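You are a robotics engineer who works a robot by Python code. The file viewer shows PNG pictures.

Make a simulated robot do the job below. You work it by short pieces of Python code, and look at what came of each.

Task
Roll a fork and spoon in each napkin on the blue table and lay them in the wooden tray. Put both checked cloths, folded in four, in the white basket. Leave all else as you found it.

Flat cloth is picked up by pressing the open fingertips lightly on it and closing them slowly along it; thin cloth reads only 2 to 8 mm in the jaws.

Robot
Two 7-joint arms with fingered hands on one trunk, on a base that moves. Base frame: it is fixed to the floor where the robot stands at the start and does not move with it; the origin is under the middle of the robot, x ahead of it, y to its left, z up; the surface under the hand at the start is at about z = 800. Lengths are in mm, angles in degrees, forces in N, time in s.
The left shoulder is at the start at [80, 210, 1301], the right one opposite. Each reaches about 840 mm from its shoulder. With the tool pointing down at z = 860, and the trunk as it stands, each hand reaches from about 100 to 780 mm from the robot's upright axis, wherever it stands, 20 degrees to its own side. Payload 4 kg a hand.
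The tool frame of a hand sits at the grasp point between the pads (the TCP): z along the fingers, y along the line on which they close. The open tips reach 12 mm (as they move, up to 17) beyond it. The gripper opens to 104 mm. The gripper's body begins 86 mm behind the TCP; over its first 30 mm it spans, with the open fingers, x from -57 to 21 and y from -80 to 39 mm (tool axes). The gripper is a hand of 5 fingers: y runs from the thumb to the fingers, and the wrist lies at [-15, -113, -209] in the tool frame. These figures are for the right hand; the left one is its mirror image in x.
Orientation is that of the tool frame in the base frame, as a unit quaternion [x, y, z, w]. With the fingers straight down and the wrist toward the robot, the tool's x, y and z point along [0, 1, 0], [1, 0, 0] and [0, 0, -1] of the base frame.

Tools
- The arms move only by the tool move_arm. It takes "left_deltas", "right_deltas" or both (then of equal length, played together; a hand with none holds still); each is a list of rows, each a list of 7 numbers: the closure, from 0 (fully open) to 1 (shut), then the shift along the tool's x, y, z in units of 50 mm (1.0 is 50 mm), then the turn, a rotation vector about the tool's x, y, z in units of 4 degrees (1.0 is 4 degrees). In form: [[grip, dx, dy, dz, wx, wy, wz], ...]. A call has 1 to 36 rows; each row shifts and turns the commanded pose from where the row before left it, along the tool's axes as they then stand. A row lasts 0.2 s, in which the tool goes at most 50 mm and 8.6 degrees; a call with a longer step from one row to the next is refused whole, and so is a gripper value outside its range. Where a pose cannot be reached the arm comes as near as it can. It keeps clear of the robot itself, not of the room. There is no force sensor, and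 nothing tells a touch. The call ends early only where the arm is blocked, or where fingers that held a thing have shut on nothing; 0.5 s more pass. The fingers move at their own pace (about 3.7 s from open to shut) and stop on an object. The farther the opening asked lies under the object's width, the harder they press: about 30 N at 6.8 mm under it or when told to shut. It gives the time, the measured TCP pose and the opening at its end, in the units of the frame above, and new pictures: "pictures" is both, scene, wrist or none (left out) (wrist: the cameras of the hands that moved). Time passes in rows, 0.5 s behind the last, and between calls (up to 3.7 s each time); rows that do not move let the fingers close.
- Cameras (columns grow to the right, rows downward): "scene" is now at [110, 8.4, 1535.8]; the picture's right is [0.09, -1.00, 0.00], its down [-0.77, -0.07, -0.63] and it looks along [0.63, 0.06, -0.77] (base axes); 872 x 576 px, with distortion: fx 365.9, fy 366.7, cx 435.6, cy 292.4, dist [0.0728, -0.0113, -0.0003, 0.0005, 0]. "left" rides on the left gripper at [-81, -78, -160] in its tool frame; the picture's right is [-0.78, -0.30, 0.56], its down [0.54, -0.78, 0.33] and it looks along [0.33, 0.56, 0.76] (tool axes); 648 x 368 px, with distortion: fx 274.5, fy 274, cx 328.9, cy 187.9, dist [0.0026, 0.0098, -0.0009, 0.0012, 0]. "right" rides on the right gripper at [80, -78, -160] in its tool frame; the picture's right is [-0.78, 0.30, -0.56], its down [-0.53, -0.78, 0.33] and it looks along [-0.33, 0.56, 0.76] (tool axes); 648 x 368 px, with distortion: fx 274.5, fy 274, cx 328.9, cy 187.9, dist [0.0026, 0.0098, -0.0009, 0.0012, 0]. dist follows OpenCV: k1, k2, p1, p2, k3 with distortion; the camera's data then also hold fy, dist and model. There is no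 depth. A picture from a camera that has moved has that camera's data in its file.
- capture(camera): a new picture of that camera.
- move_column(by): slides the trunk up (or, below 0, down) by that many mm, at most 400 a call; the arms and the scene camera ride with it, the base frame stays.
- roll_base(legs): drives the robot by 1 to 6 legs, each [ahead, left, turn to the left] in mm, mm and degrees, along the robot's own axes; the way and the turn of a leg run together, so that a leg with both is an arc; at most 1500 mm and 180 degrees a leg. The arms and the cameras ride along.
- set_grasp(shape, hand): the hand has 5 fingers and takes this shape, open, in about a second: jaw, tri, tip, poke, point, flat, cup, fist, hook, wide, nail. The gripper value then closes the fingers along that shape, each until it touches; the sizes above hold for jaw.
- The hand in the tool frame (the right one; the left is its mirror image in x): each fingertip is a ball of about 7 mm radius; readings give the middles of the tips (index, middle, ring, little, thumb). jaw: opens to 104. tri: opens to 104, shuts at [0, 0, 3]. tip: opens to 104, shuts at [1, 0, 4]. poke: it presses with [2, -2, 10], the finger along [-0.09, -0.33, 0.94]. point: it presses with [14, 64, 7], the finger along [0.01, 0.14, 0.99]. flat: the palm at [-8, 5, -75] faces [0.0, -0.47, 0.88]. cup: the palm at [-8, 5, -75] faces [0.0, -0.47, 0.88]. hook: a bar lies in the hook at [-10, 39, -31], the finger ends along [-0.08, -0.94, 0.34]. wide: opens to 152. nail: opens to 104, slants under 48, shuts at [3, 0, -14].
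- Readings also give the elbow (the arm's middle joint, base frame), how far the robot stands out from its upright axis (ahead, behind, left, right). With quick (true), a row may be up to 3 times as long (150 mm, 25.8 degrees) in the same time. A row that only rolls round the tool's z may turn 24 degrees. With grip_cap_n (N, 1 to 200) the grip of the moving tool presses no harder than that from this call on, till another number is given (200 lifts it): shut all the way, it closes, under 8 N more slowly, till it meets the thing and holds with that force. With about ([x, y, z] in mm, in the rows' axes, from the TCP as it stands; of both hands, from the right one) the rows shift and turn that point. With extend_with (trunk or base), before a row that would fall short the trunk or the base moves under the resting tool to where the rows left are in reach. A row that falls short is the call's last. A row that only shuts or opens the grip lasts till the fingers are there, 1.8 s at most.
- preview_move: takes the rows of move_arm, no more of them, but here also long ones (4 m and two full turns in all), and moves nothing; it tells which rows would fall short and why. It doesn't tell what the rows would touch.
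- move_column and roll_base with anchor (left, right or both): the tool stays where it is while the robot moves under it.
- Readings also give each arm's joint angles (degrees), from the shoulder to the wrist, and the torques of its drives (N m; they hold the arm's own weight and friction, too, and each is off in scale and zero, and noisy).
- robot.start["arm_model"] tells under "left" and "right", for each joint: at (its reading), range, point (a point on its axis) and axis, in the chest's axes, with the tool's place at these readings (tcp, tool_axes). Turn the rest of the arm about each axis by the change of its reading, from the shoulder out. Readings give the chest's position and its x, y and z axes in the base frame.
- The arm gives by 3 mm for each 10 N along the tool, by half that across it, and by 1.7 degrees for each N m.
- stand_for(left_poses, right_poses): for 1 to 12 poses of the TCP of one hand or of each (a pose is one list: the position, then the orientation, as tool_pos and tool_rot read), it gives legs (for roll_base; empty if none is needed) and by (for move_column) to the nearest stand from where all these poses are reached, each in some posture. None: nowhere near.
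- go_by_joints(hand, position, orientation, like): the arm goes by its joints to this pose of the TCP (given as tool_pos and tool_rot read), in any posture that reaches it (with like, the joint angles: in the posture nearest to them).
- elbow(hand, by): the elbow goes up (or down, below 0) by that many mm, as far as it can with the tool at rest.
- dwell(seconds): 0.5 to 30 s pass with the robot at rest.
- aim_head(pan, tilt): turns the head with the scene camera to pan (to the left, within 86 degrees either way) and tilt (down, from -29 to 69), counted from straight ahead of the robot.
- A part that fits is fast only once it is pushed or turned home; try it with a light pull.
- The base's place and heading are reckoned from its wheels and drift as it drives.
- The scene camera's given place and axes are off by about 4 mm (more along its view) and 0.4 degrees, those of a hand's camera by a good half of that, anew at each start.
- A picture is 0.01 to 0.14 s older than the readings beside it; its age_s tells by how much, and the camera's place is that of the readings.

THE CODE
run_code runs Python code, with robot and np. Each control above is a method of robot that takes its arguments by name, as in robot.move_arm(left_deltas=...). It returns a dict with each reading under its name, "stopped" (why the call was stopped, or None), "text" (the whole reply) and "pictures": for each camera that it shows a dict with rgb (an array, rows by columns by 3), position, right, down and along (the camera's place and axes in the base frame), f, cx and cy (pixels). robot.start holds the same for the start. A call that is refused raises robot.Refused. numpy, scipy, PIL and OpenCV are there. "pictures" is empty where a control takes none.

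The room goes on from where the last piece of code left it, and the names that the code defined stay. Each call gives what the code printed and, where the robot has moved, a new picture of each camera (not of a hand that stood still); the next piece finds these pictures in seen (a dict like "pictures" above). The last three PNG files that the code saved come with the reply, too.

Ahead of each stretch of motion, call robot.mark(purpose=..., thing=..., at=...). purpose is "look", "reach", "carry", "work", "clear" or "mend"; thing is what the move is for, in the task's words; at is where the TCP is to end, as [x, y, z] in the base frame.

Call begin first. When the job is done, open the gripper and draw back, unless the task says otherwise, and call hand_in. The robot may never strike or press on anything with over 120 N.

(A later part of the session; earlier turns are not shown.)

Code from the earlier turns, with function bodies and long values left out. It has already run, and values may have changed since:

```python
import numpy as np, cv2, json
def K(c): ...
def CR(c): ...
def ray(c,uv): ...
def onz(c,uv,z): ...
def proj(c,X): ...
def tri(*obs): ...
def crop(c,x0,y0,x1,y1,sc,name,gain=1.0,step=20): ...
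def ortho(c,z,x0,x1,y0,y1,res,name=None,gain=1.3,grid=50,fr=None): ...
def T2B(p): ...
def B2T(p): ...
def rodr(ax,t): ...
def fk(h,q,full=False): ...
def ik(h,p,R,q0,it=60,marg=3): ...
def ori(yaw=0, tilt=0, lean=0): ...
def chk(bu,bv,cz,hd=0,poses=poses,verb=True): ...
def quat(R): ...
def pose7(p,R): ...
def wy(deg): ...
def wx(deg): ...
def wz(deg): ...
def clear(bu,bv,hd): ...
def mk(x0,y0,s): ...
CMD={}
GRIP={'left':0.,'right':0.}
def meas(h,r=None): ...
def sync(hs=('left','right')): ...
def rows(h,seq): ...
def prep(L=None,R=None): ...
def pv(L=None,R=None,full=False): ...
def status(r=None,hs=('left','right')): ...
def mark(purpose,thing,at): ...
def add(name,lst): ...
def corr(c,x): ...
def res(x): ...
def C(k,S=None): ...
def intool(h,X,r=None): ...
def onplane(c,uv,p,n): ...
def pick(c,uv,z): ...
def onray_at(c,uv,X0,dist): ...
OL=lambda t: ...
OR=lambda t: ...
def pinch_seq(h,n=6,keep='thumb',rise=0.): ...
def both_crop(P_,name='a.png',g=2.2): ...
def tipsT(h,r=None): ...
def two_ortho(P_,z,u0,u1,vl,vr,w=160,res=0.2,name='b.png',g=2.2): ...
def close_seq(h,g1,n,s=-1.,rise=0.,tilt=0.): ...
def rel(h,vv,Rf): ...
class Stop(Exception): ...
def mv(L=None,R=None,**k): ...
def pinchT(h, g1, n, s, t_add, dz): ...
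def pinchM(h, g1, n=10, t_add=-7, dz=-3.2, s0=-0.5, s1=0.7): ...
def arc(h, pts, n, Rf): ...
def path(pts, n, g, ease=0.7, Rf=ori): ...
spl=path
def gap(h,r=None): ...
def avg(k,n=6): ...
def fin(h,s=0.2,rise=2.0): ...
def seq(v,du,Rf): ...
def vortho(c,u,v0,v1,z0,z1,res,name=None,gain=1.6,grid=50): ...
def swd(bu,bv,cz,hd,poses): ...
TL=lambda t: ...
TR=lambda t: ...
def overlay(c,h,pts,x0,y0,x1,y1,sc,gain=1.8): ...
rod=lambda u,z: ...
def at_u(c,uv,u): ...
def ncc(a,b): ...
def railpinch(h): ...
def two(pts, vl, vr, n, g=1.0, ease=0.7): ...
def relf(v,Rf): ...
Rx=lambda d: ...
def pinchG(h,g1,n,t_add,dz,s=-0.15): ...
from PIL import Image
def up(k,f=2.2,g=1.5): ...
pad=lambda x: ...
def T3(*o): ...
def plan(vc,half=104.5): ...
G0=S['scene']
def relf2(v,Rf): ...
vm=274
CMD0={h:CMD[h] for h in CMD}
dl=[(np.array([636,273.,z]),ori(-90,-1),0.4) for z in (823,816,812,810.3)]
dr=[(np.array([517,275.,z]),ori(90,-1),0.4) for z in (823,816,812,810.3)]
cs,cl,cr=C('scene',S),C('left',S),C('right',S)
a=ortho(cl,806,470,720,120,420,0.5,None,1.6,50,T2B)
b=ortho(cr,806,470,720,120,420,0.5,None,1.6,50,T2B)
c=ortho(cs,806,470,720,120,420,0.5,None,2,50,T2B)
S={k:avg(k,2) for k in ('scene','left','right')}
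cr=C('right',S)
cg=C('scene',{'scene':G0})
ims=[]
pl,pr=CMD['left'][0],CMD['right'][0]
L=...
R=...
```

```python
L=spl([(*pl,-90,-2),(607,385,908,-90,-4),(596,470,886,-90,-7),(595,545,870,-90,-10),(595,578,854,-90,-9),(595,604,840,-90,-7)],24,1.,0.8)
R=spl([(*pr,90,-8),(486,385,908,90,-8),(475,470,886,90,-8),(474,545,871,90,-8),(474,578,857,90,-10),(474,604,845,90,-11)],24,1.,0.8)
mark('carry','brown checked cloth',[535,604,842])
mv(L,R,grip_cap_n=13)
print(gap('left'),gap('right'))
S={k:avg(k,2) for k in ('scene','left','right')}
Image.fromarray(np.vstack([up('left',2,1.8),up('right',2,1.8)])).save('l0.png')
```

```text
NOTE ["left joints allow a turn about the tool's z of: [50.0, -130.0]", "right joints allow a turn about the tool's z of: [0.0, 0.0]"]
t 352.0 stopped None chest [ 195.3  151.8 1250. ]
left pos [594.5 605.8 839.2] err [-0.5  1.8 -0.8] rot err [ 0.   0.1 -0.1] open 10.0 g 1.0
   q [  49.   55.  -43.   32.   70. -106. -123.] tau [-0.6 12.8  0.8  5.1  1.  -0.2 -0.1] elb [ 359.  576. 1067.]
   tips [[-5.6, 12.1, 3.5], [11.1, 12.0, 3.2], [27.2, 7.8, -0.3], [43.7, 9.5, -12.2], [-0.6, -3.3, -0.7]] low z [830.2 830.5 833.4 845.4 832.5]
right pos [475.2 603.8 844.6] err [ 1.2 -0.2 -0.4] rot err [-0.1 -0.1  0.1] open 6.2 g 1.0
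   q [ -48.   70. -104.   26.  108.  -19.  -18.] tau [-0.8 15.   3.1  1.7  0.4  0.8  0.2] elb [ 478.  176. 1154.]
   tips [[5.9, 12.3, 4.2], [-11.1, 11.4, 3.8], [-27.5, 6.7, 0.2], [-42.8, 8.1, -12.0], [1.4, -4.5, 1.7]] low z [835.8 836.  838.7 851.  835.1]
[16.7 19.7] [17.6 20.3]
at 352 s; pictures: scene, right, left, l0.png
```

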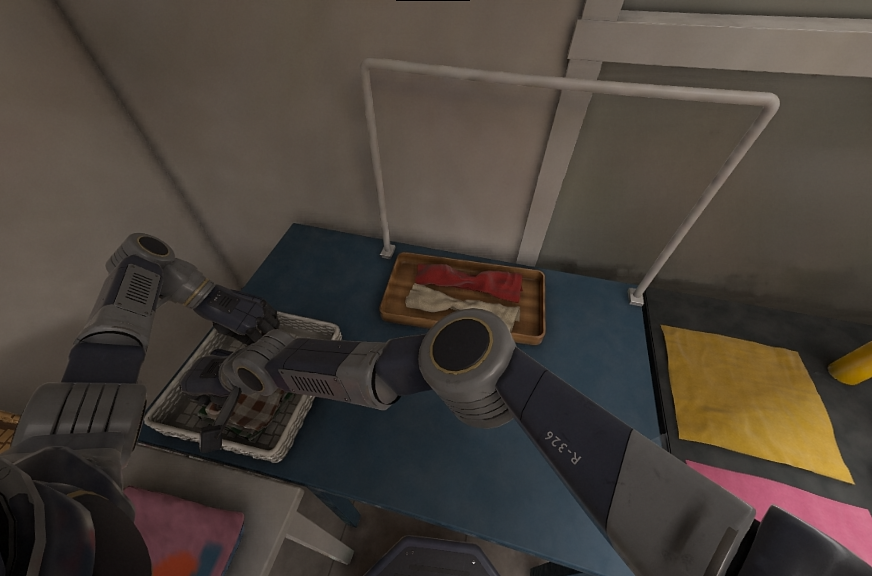

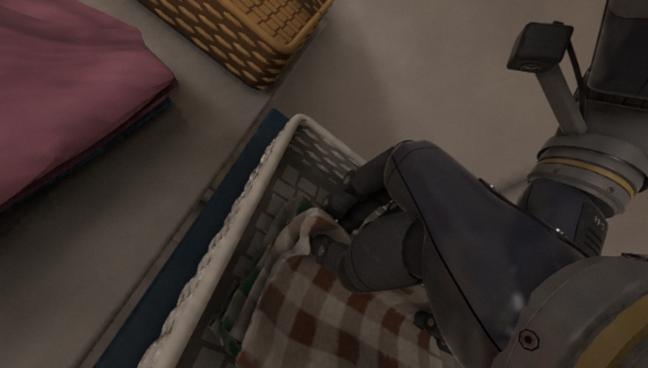

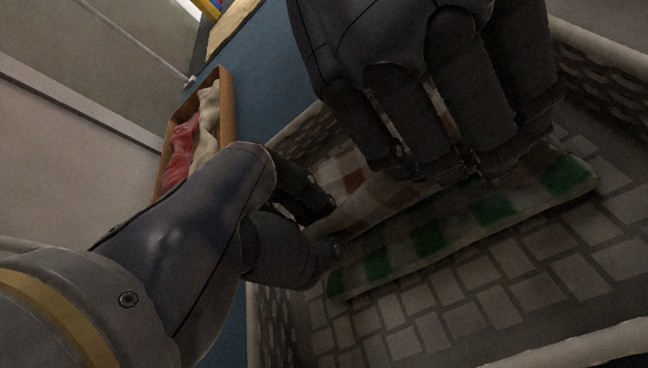

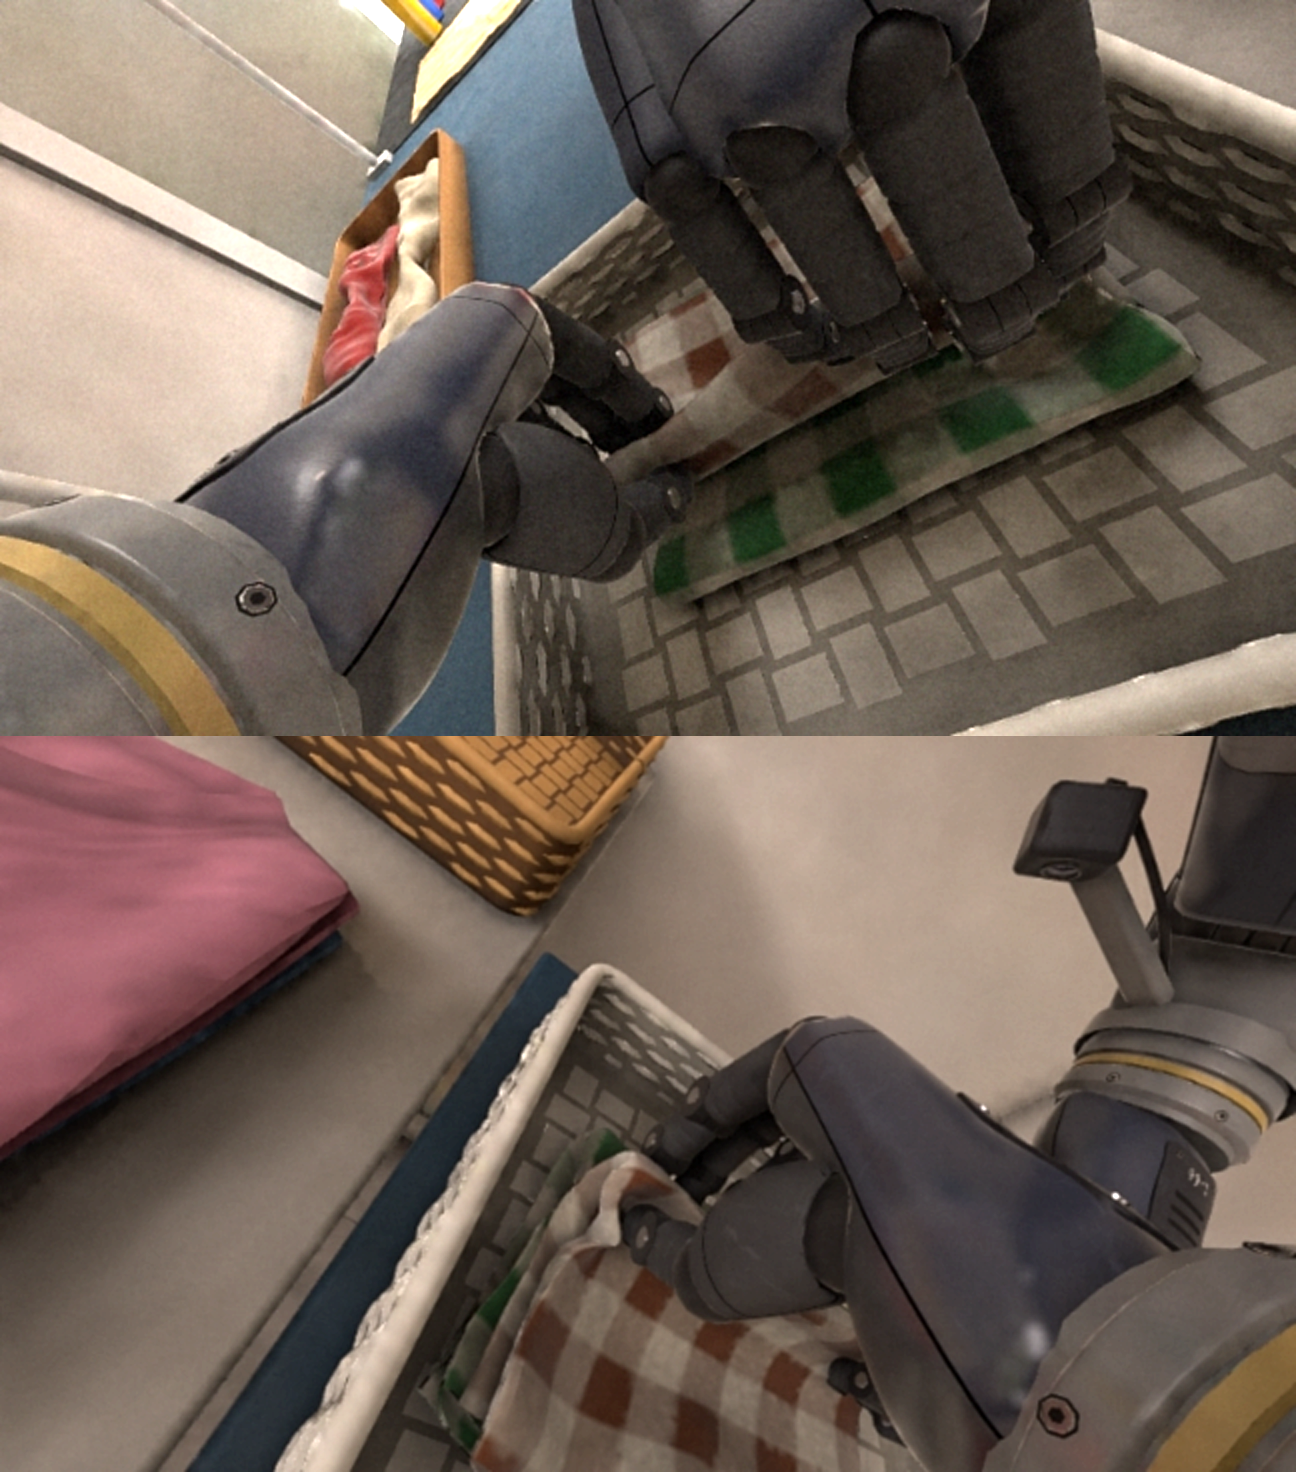

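```python
mark('clear','brown checked cloth',[535,632,850])
L=[(3,np.array([595,612,841.]),ori(-90,-5),0.75),(4,np.array([595,632,844.]),ori(-90,0),0.68)]
R=[(3,np.array([474,612,848.]),ori(90,-12),0.75),(4,np.array([474,632,856.]),ori(90,-15),0.68)]
S_,kw=prep(L,R);t=robot.preview_move(**kw)['text'];print(t)
if 'every row is in reach' in t:
    mv(L,R,grip_cap_n=13)
    S={k:avg(k,2) for k in ('scene','left','right')}
    Image.fromarray(np.vstack([up('left',2,1.8),up('right',2,1.8)])).save('l0.png')
```

```text
every row is in reach
left fingertips at the last pose, as now bent (base frame): [[728.0, 450.0, 839.0], [744.0, 445.0, 840.0], [761.0, 445.0, 844.0], [776.0, 439.0, 856.0], [736.0, 463.0, 843.0]]
right fingertips at the last pose, as now bent (base frame): [[618.0, 503.0, 855.0], [635.0, 498.0, 854.0], [650.0, 488.0, 856.0], [664.0, 483.0, 869.0], [619.0, 486.0, 853.0]]
NOTE ["left joints allow a turn about the tool's z of: [50.0, -120.0]", "right joints allow a turn about the tool's z of: [0.0, 0.0]"]
t 354.6 stopped None chest [ 195.2  151.9 1250. ]
left pos [594.3 632.9 843.7] err [-0.7  0.9 -0.3] rot err [ 0.1 -0.2 -0.1] open 33.5 g 0.68
   q [  51.   56.  -45.   36.   67. -104. -122.] tau [-1.4 12.5  0.9  4.8  0.7 -0.3  0. ] elb [ 353.  582. 1071.]
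   tips [[-6.5, 23.7, 3.8], [10.6, 24.0, 3.8], [28.0, 24.3, 1.1], [42.9, 25.7, -12.4], [-0.3, -25.0, 3.1]] low z [832.8 832.9 835.6 849.2 833.7]
right pos [475.3 632.1 855.3] err [ 1.3  0.1 -0.7] rot err [-0.2 -0.2  0.2] open 33.2 g 0.68
   q [-54.  68. -92.  15. 114. -19. -34.] tau [ 0.4 15.4  2.   1.5  0.3  0.8  0.1] elb [ 451.  188. 1139.]
   tips [[6.1, 23.1, 4.0], [-11.2, 23.6, 3.3], [-28.2, 24.1, 1.4], [-42.2, 25.7, -12.5], [0.2, -23.7, 3.2]] low z [850.3 851.2 853.2 867.1 839.1]
at 355 s; pictures: scene, right, left, l0.png
```

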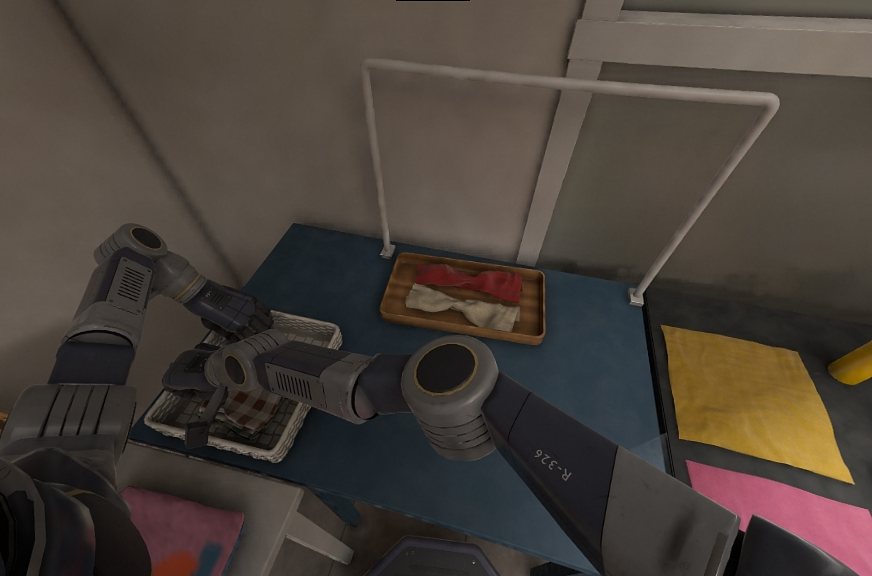

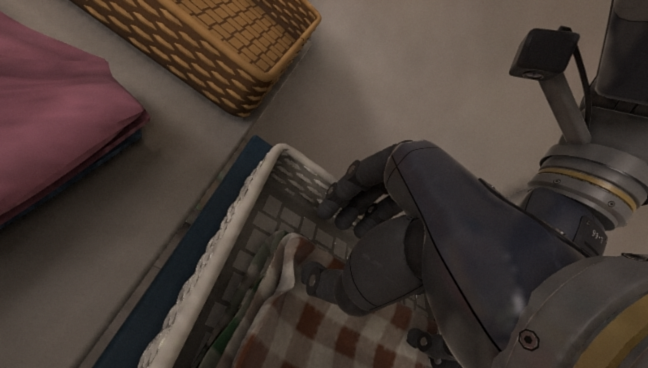

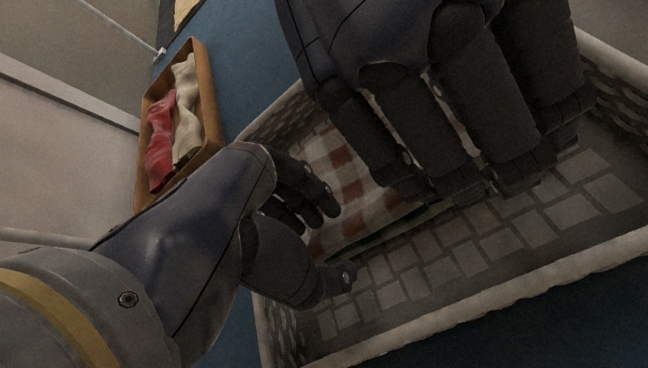

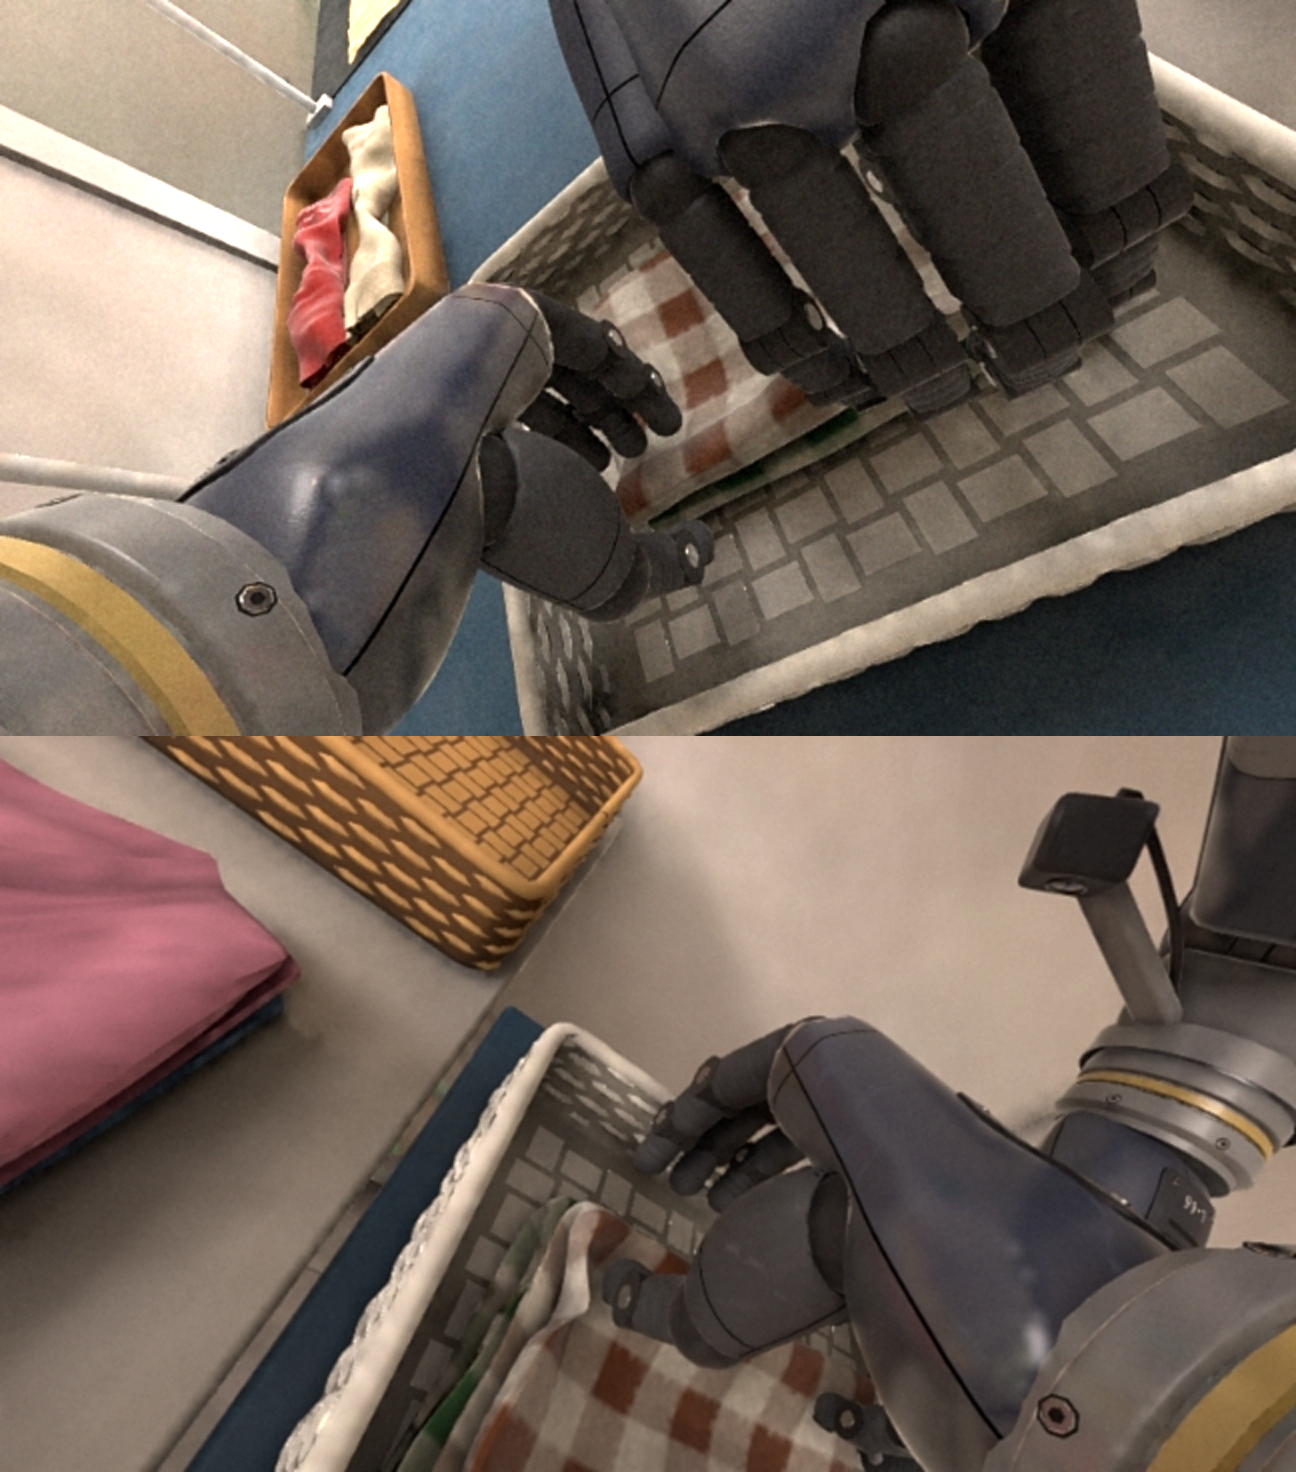

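```python
pl,pr=CMD['left'][0],CMD['right'][0]
L=spl([(*pl,-90,0),(595,626,895,-88,0),(585,545,945,-68,-2),(545,410,940,-35,-6),(510,310,895,-10,-10)],20,0.,0.7)
R=spl([(*pr,90,-15),(474,615,905,88,-15),(478,500,955,72,-12),(495,250,945,38,-10),(510,50,895,10,-10)],20,0.,0.7)
for s in (L,R):
    for i in range(len(s)): s[i]=(s[i][0],s[i][1],float(np.clip(0.68-0.68*(i-3)/12,0,0.68)))
S_,kw=prep(L,R);t=robot.preview_move(**kw)['text'];pv(L,R)
if 'every row is in reach' in t:
    mark('clear','brown checked cloth',[510,180,895])
    mv(L,R)
    S={k:avg(k,6) for k in ('scene','left','right')}
    cs,cl,cr=C('scene',S),C('left',S),C('right',S)
    ortho(cs,828,400,690,450,720,0.3,'o0.png',2.2,50,T2B)
    ortho(cs,822,730,945,40,430,0.3,'o1.png',2.0,50,T2B)
```

```text
left_deltas 20 max step 28.8 6.6
right_deltas 20 max step 43.5 5.9
right hand would fall short: row 19, 20 (row 19: joint 3 at its end (1 is at the shoulder); short by 10.0 mm and 1.0 degrees; another posture of the arm reaches the last pose; with extend_with the robot looks for a place from which the rows are in reach)
left fingertips at the last pose, as now bent (base frame): [[591.0, 155.0, 894.0], [599.0, 170.0, 894.0], [606.0, 185.0, 897.0], [612.0, 199.0, 910.0], [551.0, 180.0, 886.0]]
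right fingertips at the last pose, as now bent (base frame): [[530.0, -78.0, 894.0], [530.0, -95.0, 894.0], [528.0, -112.0, 897.0], [527.0, -126.0, 910.0], [484.0, -80.0, 887.0]]
at 355 s; pictures: scene
```

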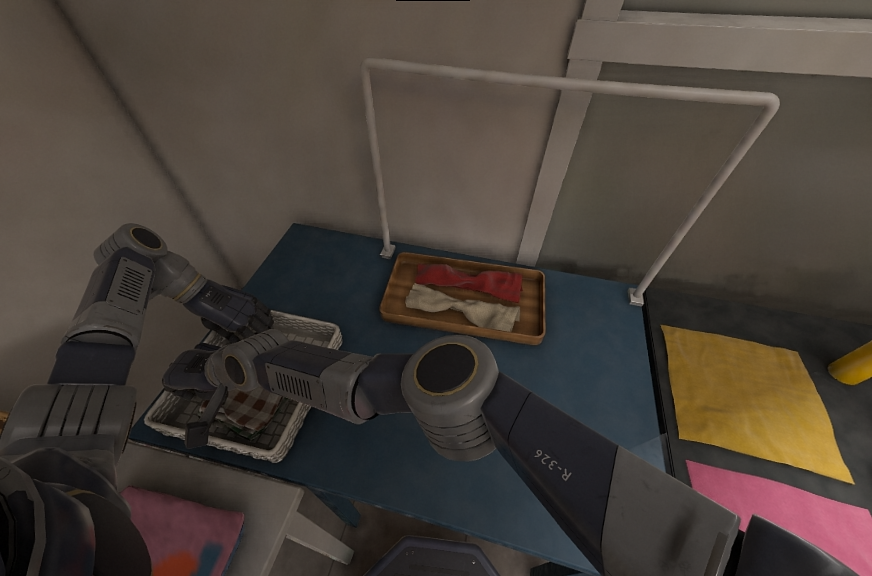

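```python
R=spl([(*pr,90,-15),(474,615,905,88,-15),(480,510,955,75,-12),(510,300,945,45,-10),(535,110,910,25,-10)],20,0.,0.7)
L=spl([(*pl,-90,0),(595,626,895,-88,0),(585,545,945,-68,-2),(545,425,935,-35,-6),(505,345,890,-10,-10)],20,0.,0.7)
for s in (L,R):
    for i in range(len(s)): s[i]=(s[i][0],s[i][1],float(np.clip(0.68-0.68*(i-3)/12,0,0.68)))
S_,kw=prep(L,R);t=robot.preview_move(**kw)['text'];pv(L,R)
if 'every row is in reach' in t:
    mark('clear','brown checked cloth',[520,230,900])
    mv(L,R)
    S={k:avg(k,6) for k in ('scene','left','right')}
    cs,cl,cr=C('scene',S),C('left',S),C('right',S)
    ortho(cs,828,400,690,450,720,0.3,'o0.png',2.2,50,T2B)
    ortho(cs,822,730,945,40,430,0.3,'o1.png',2.0,50,T2B)
```

```text
left_deltas 20 max step 26.7 6.7
right_deltas 20 max step 39.5 5.9
every row is in reach
left fingertips at the last pose, as now bent (base frame): [[595.0, 190.0, 889.0], [603.0, 205.0, 889.0], [610.0, 220.0, 892.0], [616.0, 234.0, 905.0], [555.0, 215.0, 881.0]]
right fingertips at the last pose, as now bent (base frame): [[568.0, -20.0, 909.0], [572.0, -37.0, 909.0], [575.0, -54.0, 912.0], [577.0, -68.0, 925.0], [524.0, -35.0, 902.0]]
NOTE ["left joints allow a turn about the tool's z of: [290.0, -20.0]", "right joints allow a turn about the tool's z of: [70.0, -50.0]"]
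t 359.8 stopped None chest [ 194.6  148.  1250.1]
left pos [504.9 344.8 889.1] err [-0.1 -0.2 -0.9] rot err [0.2 0.  0.2] open 96.9 g 0.0
   q [ 73. -50. -36. 131.  18. -70. -74.] tau [-0.2 -3.5 -2.1  5.8  1.   0.2  0. ] elb [ 194.  134. 1067.]
   tips [[-6.2, 57.8, 3.3], [10.6, 59.4, 3.1], [28.7, 59.4, 0.0], [43.6, 57.0, -19.4], [-0.2, -60.5, 1.4]] low z [888.8 889.3 892.4 911.2 870.3]
right pos [536.3 109.9 908.7] err [ 1.3 -0.1 -1.3] rot err [ 0.2 -0.1 -0. ] open 103.4 g 0.0
   q [  29.   85. -143.  133.   -2.  -78.  122.] tau [ 0.5  7.4  2.9  3.7 -0.7 -0.7  0. ] elb [ 578. -165. 1240.]
   tips [[6.4, 57.9, 2.9], [-11.3, 58.2, 4.4], [-28.3, 58.9, -0.3], [-43.4, 56.7, -18.6], [0.6, -59.7, 1.6]] low z [909.1 907.6 912.3 929.9 889.6]
at 361 s; pictures: scene, right, left, o0.png, o1.png
```

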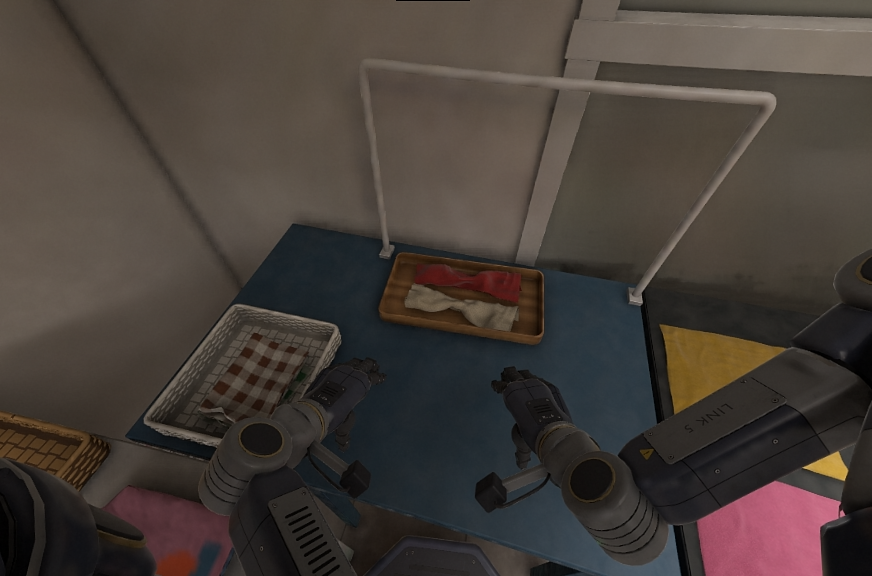

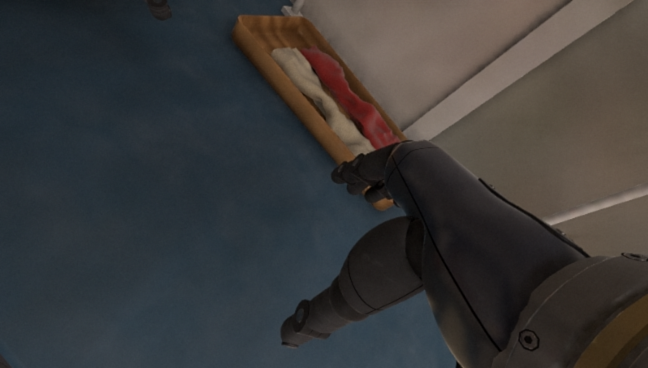

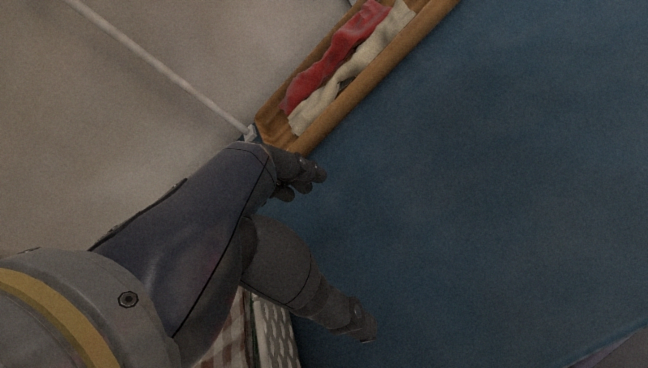

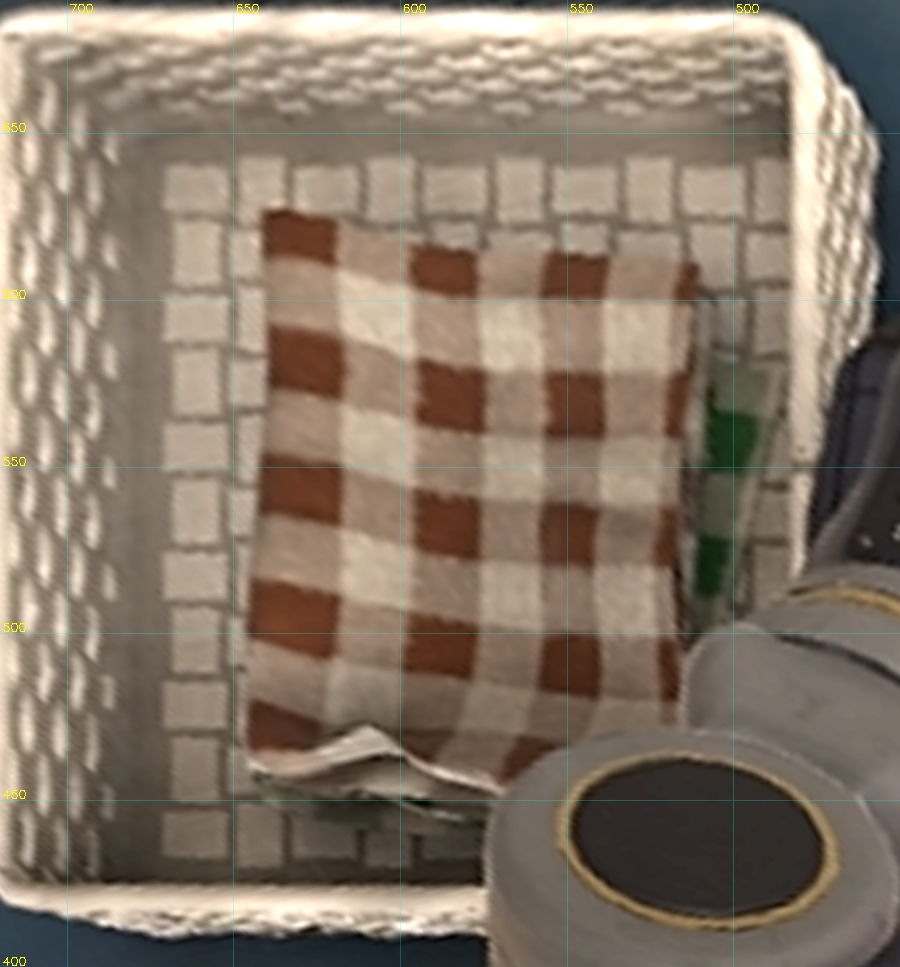

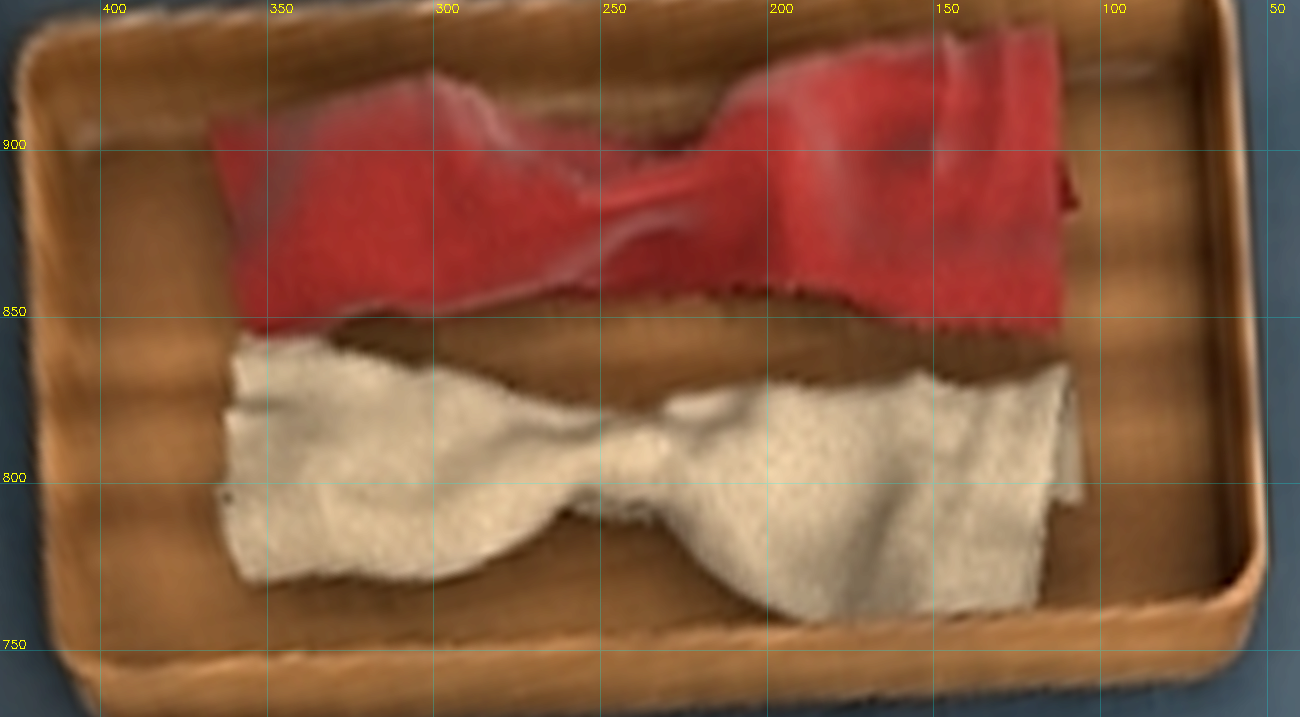

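```python
c0=robot.start['pictures']['scene']
a=ortho(c0,835,250,1000,-750,950,1.2,None,1.8,100,T2B);b=ortho(cs,835,250,1000,-750,950,1.2,None,1.8,100,T2B)
Image.fromarray(np.vstack([a,b])).save('o0.png')
Image.fromarray(np.hstack([ortho(c0,850,380,720,430,740,0.5,None,1.8,50,T2B),ortho(cs,850,380,720,430,740,0.5,None,1.8,50,T2B)])).save('o1.png')
status()
```

```text
t 359.8 stopped None chest [ 194.6  148.  1250.1]
left pos [504.9 344.8 889.1] err [-0.1 -0.2 -0.9] rot err [0.2 0.  0.2] open 96.9 g 0.0
   q [ 73. -50. -36. 131.  18. -70. -74.] tau [-0.2 -3.5 -2.1  5.8  1.   0.2  0. ] elb [ 194.  134. 1067.]
   tips [[-6.2, 57.8, 3.3], [10.6, 59.4, 3.1], [28.7, 59.4, 0.0], [43.6, 57.0, -19.4], [-0.2, -60.5, 1.4]] low z [888.8 889.3 892.4 911.2 870.3]
right pos [536.3 109.9 908.7] err [ 1.3 -0.1 -1.3] rot err [ 0.2 -0.1 -0. ] open 103.4 g 0.0
   q [  29.   85. -143.  133.   -2.  -78.  122.] tau [ 0.5  7.4  2.9  3.7 -0.7 -0.7  0. ] elb [ 578. -165. 1240.]
   tips [[6.4, 57.9, 2.9], [-11.3, 58.2, 4.4], [-28.3, 58.9, -0.3], [-43.4, 56.7, -18.6], [0.6, -59.7, 1.6]] low z [909.1 907.6 912.3 929.9 889.6]
at 361 s; pictures: o0.png, o1.png
```

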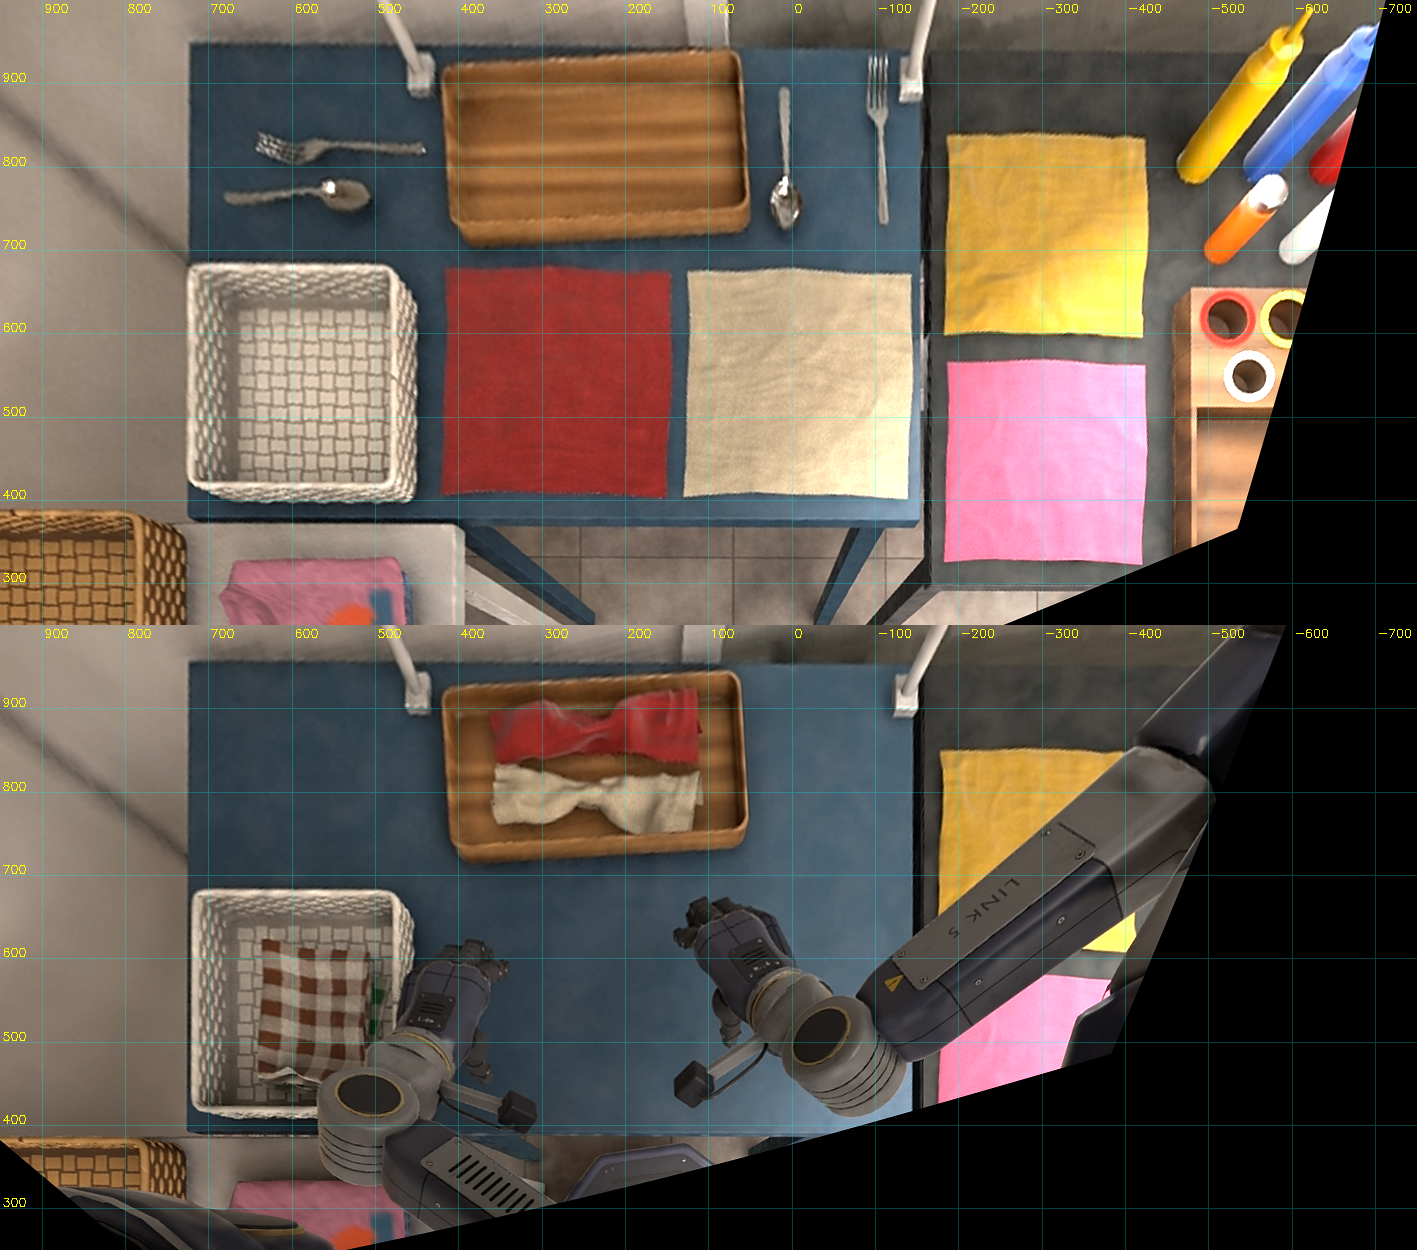

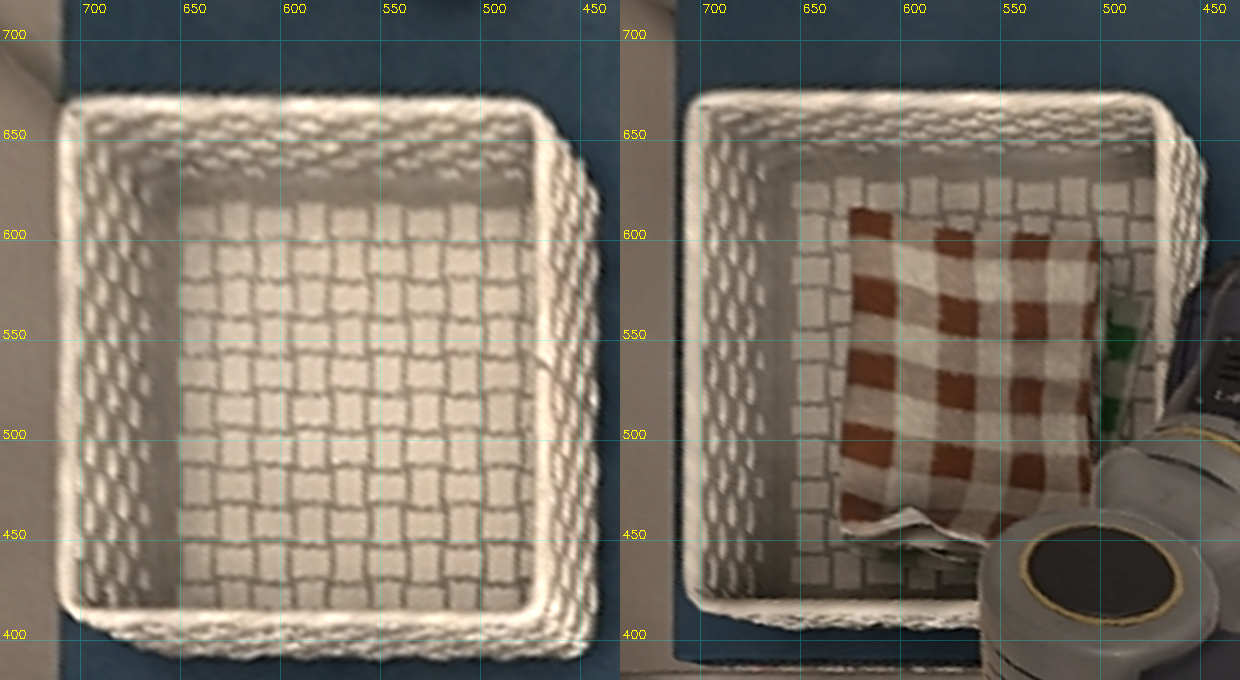

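Request:
hand_in()

```text
Handed in.
```

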